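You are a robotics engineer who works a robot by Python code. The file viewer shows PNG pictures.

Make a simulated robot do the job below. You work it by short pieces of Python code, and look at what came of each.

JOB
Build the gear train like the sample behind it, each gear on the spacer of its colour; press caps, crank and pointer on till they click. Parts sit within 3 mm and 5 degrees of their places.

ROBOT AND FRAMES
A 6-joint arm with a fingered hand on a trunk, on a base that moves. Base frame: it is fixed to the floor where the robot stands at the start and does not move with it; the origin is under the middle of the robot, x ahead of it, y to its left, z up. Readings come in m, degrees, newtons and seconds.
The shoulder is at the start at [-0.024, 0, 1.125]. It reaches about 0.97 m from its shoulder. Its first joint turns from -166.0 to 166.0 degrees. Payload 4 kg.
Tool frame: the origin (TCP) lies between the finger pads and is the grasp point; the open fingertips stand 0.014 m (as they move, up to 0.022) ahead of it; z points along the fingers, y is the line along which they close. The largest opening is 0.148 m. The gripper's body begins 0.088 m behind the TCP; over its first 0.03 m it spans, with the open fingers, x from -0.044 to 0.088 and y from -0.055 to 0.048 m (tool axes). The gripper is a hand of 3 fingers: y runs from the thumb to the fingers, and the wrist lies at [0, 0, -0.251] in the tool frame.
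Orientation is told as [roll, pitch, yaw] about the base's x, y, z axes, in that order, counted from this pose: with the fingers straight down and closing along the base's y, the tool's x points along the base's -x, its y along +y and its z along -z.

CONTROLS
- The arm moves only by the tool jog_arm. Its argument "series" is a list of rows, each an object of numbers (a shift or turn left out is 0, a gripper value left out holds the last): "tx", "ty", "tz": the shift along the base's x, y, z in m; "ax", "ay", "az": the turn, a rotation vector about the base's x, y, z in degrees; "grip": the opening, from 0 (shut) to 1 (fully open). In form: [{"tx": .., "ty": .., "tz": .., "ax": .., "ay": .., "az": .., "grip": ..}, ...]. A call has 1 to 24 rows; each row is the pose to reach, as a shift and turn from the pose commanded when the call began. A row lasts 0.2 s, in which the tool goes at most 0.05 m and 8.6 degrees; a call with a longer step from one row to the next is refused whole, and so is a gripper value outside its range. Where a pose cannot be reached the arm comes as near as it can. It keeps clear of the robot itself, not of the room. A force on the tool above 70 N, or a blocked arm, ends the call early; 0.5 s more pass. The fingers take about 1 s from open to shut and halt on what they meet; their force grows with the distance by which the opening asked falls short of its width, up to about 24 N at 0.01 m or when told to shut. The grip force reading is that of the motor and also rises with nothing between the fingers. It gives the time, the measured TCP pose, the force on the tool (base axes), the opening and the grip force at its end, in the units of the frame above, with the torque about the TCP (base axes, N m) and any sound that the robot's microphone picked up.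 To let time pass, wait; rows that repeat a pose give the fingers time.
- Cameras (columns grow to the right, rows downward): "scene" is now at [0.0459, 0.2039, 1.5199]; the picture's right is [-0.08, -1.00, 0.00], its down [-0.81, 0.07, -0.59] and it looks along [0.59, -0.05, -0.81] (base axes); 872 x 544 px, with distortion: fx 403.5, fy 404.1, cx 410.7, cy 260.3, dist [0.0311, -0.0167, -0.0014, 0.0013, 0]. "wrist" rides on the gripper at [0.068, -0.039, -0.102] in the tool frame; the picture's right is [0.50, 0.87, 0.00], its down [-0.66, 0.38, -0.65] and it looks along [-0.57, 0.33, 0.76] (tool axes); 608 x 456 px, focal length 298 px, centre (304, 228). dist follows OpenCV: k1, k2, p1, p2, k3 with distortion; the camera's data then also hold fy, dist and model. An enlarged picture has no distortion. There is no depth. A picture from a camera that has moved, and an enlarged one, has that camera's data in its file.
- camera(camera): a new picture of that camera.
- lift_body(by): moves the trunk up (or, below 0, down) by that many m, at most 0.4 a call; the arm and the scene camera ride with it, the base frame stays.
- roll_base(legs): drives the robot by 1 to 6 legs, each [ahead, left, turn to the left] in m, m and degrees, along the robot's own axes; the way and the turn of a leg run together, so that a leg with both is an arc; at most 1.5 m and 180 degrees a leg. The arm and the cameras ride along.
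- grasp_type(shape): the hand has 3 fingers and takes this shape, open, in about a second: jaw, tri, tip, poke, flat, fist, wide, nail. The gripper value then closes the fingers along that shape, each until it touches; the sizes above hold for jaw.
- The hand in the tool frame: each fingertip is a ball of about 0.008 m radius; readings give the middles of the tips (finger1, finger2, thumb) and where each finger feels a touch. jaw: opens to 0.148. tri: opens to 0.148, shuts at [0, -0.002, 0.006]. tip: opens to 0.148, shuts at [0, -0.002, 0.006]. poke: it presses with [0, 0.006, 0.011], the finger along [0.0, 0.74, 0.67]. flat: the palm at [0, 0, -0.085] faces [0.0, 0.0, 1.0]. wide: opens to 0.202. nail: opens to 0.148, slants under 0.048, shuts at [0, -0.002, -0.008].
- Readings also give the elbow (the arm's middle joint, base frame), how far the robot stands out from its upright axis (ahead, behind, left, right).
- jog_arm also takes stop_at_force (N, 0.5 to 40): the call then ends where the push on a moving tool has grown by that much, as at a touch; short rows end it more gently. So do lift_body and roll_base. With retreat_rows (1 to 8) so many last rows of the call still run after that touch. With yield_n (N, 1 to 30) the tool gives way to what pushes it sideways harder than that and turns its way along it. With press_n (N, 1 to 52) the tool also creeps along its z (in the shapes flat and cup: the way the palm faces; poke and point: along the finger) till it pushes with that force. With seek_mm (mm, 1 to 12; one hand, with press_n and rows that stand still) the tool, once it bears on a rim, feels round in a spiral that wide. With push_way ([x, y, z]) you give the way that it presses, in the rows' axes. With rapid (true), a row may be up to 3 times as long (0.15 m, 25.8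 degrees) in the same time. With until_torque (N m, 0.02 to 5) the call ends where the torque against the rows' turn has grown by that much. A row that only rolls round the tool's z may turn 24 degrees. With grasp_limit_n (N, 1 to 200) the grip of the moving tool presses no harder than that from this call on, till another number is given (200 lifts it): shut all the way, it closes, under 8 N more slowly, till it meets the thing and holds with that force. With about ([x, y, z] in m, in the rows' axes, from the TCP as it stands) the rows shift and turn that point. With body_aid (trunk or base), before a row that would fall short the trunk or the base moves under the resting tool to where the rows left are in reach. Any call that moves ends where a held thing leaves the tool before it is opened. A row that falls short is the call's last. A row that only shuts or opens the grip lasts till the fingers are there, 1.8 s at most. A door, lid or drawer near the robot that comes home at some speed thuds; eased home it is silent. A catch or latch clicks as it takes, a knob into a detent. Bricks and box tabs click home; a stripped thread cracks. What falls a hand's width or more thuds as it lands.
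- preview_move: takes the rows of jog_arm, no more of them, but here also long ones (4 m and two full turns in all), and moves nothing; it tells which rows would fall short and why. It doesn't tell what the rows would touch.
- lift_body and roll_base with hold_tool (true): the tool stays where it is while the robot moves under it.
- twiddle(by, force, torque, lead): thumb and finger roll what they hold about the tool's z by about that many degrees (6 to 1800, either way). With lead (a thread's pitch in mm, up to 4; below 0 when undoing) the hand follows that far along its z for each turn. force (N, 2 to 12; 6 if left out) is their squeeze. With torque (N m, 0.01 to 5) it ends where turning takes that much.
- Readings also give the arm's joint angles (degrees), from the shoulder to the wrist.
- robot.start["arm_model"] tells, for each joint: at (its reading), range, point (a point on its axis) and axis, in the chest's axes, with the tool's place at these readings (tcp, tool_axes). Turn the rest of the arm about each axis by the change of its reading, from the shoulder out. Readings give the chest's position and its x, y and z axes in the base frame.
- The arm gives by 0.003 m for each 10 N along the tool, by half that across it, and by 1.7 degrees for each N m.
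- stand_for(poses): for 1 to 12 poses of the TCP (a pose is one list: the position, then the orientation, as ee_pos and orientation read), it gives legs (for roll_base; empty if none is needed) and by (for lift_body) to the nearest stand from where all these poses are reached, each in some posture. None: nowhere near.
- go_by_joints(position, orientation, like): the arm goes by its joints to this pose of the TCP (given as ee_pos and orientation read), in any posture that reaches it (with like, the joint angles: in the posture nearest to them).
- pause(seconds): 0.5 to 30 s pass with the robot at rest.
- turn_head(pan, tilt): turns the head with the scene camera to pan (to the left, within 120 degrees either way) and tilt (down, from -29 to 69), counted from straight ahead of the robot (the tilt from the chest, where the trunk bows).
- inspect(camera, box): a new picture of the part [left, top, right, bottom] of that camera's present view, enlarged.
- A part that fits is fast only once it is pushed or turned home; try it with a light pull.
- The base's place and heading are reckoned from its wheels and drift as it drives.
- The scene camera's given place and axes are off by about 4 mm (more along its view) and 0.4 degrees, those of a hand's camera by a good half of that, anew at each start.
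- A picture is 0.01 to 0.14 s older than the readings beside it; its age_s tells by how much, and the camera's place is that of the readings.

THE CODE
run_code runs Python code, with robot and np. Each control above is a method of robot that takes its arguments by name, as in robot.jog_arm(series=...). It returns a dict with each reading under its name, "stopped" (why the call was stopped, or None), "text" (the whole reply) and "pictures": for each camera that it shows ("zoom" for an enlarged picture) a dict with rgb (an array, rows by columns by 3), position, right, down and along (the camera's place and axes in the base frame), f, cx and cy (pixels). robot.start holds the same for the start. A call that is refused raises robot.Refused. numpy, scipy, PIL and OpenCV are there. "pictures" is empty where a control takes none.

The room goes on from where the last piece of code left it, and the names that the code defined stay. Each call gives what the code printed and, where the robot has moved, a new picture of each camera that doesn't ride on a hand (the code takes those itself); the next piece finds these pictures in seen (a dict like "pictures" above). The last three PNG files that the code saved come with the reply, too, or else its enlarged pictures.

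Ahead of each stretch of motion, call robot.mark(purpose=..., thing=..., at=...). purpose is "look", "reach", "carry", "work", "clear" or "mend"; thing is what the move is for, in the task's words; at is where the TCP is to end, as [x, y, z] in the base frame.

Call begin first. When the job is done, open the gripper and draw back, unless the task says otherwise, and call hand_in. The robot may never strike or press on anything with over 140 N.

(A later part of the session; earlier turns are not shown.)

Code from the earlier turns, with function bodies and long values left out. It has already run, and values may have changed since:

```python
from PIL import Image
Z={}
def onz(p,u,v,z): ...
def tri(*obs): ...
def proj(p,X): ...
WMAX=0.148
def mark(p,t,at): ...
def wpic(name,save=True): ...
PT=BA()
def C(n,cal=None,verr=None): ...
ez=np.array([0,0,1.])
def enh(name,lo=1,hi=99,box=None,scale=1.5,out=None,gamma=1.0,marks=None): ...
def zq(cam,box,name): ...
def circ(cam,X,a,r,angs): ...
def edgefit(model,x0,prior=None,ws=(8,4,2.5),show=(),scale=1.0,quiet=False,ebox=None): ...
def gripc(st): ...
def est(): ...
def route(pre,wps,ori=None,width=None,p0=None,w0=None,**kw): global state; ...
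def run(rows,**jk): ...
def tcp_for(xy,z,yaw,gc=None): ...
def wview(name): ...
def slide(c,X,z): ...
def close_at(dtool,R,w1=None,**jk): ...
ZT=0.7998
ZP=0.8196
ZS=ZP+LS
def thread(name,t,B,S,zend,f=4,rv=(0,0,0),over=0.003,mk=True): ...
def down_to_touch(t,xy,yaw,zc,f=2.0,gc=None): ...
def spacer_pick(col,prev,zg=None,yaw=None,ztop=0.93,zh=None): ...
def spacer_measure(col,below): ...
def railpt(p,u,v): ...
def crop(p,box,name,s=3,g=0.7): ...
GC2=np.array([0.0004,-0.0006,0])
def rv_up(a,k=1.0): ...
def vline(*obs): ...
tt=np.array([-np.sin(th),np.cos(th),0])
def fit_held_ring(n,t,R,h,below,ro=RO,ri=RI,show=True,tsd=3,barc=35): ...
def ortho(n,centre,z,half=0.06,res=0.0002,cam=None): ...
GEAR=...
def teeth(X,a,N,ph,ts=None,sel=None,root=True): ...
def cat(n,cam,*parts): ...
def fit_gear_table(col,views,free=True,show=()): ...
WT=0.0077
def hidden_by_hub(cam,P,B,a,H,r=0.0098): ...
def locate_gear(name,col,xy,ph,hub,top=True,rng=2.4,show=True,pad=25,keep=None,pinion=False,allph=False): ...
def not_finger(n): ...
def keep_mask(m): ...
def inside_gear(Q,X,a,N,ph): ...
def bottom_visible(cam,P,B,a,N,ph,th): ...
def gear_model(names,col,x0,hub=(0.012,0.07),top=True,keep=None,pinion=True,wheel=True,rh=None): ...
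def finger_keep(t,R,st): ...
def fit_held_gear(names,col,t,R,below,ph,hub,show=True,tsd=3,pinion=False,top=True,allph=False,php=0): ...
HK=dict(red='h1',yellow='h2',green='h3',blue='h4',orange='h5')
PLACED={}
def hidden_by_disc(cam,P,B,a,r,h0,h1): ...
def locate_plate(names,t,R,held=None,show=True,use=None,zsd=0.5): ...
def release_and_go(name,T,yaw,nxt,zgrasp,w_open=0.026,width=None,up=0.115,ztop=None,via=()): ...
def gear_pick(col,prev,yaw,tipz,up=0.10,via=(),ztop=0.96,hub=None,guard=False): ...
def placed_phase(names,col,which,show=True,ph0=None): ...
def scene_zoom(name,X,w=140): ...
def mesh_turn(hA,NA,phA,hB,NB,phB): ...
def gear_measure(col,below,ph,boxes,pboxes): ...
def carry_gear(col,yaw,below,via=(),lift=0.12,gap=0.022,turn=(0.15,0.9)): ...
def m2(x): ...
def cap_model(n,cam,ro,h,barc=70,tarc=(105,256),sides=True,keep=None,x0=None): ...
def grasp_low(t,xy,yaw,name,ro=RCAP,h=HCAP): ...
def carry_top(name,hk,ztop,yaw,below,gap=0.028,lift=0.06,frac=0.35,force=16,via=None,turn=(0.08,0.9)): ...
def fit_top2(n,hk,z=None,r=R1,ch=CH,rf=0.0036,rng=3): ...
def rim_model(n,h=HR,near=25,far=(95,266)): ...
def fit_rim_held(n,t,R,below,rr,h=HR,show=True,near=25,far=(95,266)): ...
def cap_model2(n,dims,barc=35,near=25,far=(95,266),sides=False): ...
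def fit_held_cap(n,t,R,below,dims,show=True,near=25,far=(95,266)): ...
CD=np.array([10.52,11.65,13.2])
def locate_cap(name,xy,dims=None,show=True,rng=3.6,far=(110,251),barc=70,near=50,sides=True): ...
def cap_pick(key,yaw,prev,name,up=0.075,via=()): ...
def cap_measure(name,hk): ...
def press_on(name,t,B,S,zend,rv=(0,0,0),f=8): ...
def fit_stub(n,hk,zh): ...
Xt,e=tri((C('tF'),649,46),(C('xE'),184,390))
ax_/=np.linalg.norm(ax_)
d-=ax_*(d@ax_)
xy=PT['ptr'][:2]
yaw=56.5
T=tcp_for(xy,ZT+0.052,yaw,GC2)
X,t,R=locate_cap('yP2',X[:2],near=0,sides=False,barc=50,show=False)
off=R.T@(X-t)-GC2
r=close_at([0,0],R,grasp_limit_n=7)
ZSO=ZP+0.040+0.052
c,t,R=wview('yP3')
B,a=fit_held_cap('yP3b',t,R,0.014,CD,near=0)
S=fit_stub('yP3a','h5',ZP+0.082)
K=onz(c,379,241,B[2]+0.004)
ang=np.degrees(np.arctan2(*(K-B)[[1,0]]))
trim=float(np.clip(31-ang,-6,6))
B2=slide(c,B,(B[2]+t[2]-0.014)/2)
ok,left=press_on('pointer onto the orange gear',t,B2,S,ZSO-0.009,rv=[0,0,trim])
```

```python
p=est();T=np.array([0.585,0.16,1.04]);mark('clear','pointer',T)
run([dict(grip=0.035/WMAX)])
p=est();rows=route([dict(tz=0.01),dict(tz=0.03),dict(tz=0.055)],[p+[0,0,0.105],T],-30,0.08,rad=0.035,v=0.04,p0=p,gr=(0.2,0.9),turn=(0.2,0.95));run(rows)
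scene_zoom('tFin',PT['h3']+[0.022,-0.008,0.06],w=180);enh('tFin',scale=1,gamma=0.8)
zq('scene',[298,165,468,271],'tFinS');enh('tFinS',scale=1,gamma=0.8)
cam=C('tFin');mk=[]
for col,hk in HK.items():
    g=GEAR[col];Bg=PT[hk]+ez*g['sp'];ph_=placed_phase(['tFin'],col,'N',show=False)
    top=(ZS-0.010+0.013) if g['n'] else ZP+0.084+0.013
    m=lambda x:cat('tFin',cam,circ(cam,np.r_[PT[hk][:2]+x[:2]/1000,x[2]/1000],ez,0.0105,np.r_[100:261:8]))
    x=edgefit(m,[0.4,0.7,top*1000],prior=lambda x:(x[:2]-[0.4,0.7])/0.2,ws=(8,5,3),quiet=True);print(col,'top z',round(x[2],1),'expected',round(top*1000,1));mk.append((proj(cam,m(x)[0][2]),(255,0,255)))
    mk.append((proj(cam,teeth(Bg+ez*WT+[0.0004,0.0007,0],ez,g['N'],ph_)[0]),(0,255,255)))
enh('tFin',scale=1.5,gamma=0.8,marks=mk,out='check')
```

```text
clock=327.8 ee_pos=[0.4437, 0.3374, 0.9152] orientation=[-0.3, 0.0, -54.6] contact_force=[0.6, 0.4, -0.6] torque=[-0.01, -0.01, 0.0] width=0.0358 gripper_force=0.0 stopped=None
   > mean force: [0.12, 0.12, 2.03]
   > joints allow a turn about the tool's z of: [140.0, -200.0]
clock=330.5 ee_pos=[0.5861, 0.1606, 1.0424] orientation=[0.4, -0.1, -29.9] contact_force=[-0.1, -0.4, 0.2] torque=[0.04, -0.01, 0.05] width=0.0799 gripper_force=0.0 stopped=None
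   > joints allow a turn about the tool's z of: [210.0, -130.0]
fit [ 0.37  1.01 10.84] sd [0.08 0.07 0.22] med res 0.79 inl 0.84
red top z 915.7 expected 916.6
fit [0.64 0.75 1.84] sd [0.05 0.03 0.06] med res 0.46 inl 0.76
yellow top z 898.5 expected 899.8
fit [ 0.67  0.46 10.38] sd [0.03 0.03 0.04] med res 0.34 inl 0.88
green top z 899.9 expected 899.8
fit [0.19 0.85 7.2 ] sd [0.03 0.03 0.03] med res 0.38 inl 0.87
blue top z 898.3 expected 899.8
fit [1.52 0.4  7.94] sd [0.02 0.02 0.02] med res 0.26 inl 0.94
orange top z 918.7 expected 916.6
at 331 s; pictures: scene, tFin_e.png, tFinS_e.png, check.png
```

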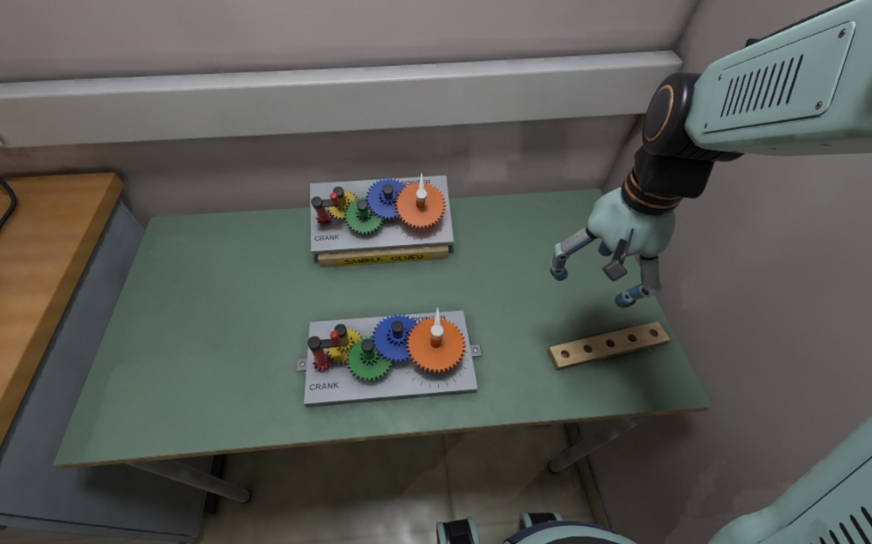

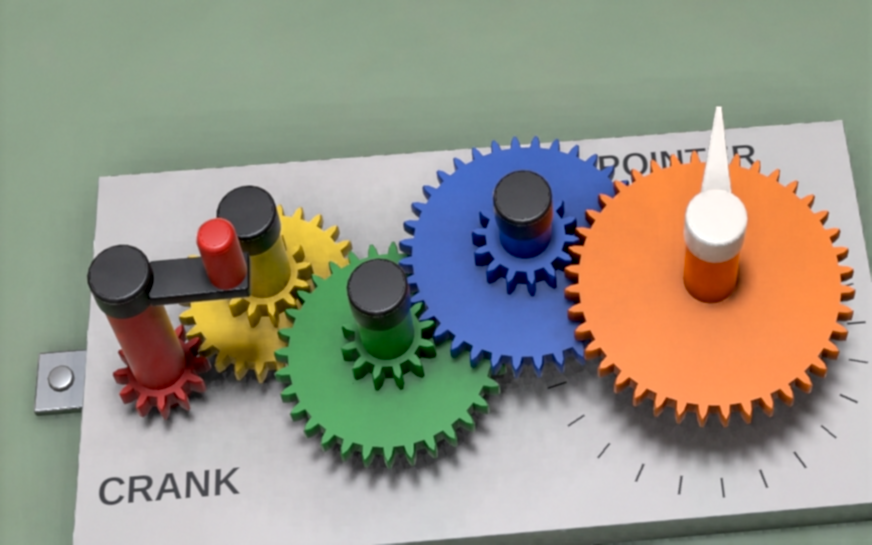

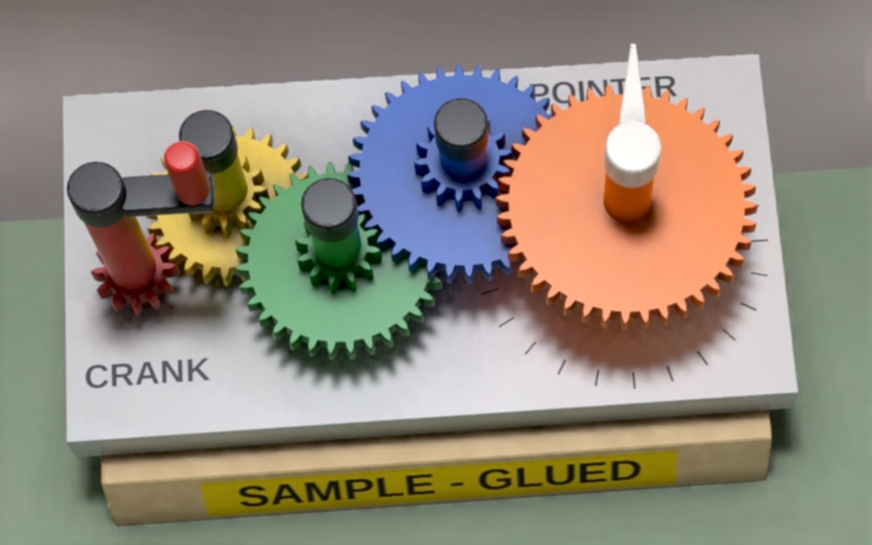

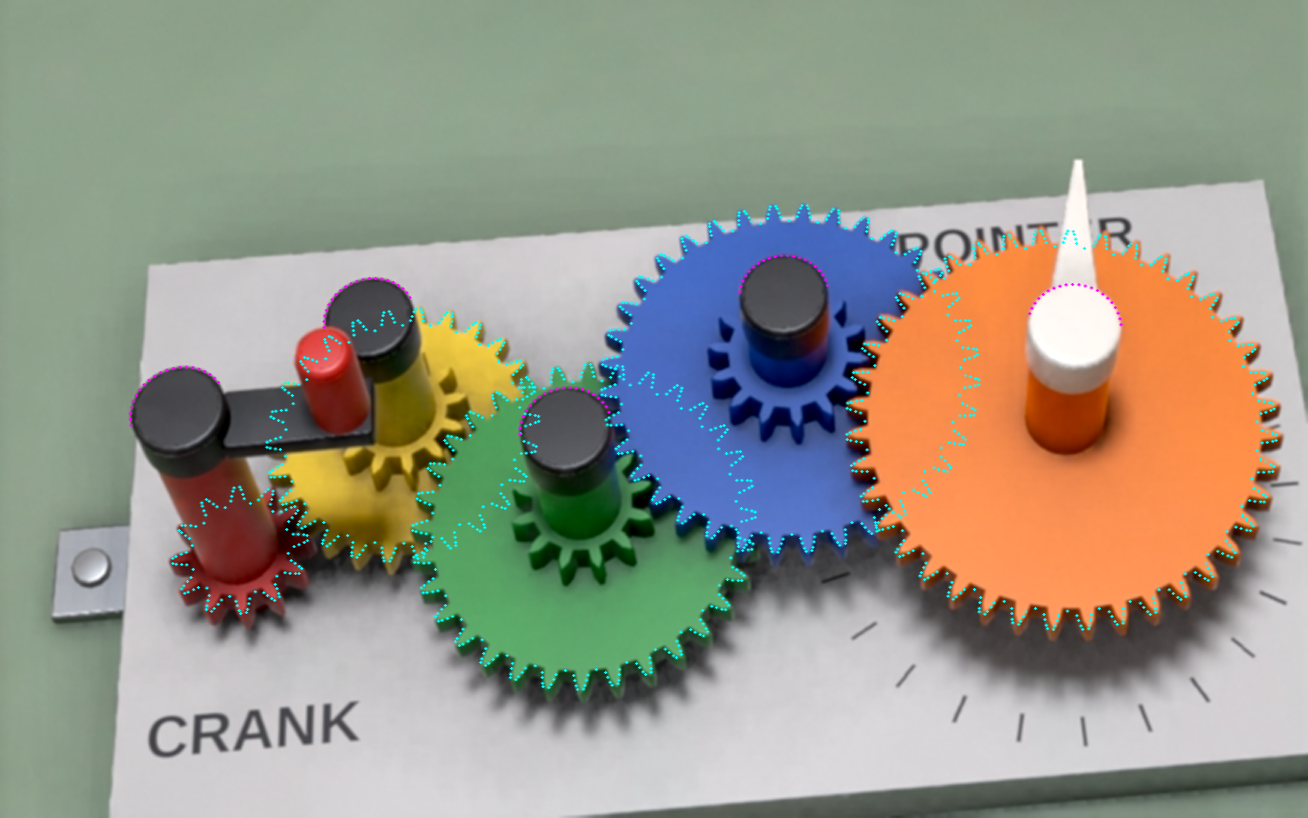

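Request:
hand_in()

```text
Handed in.
```

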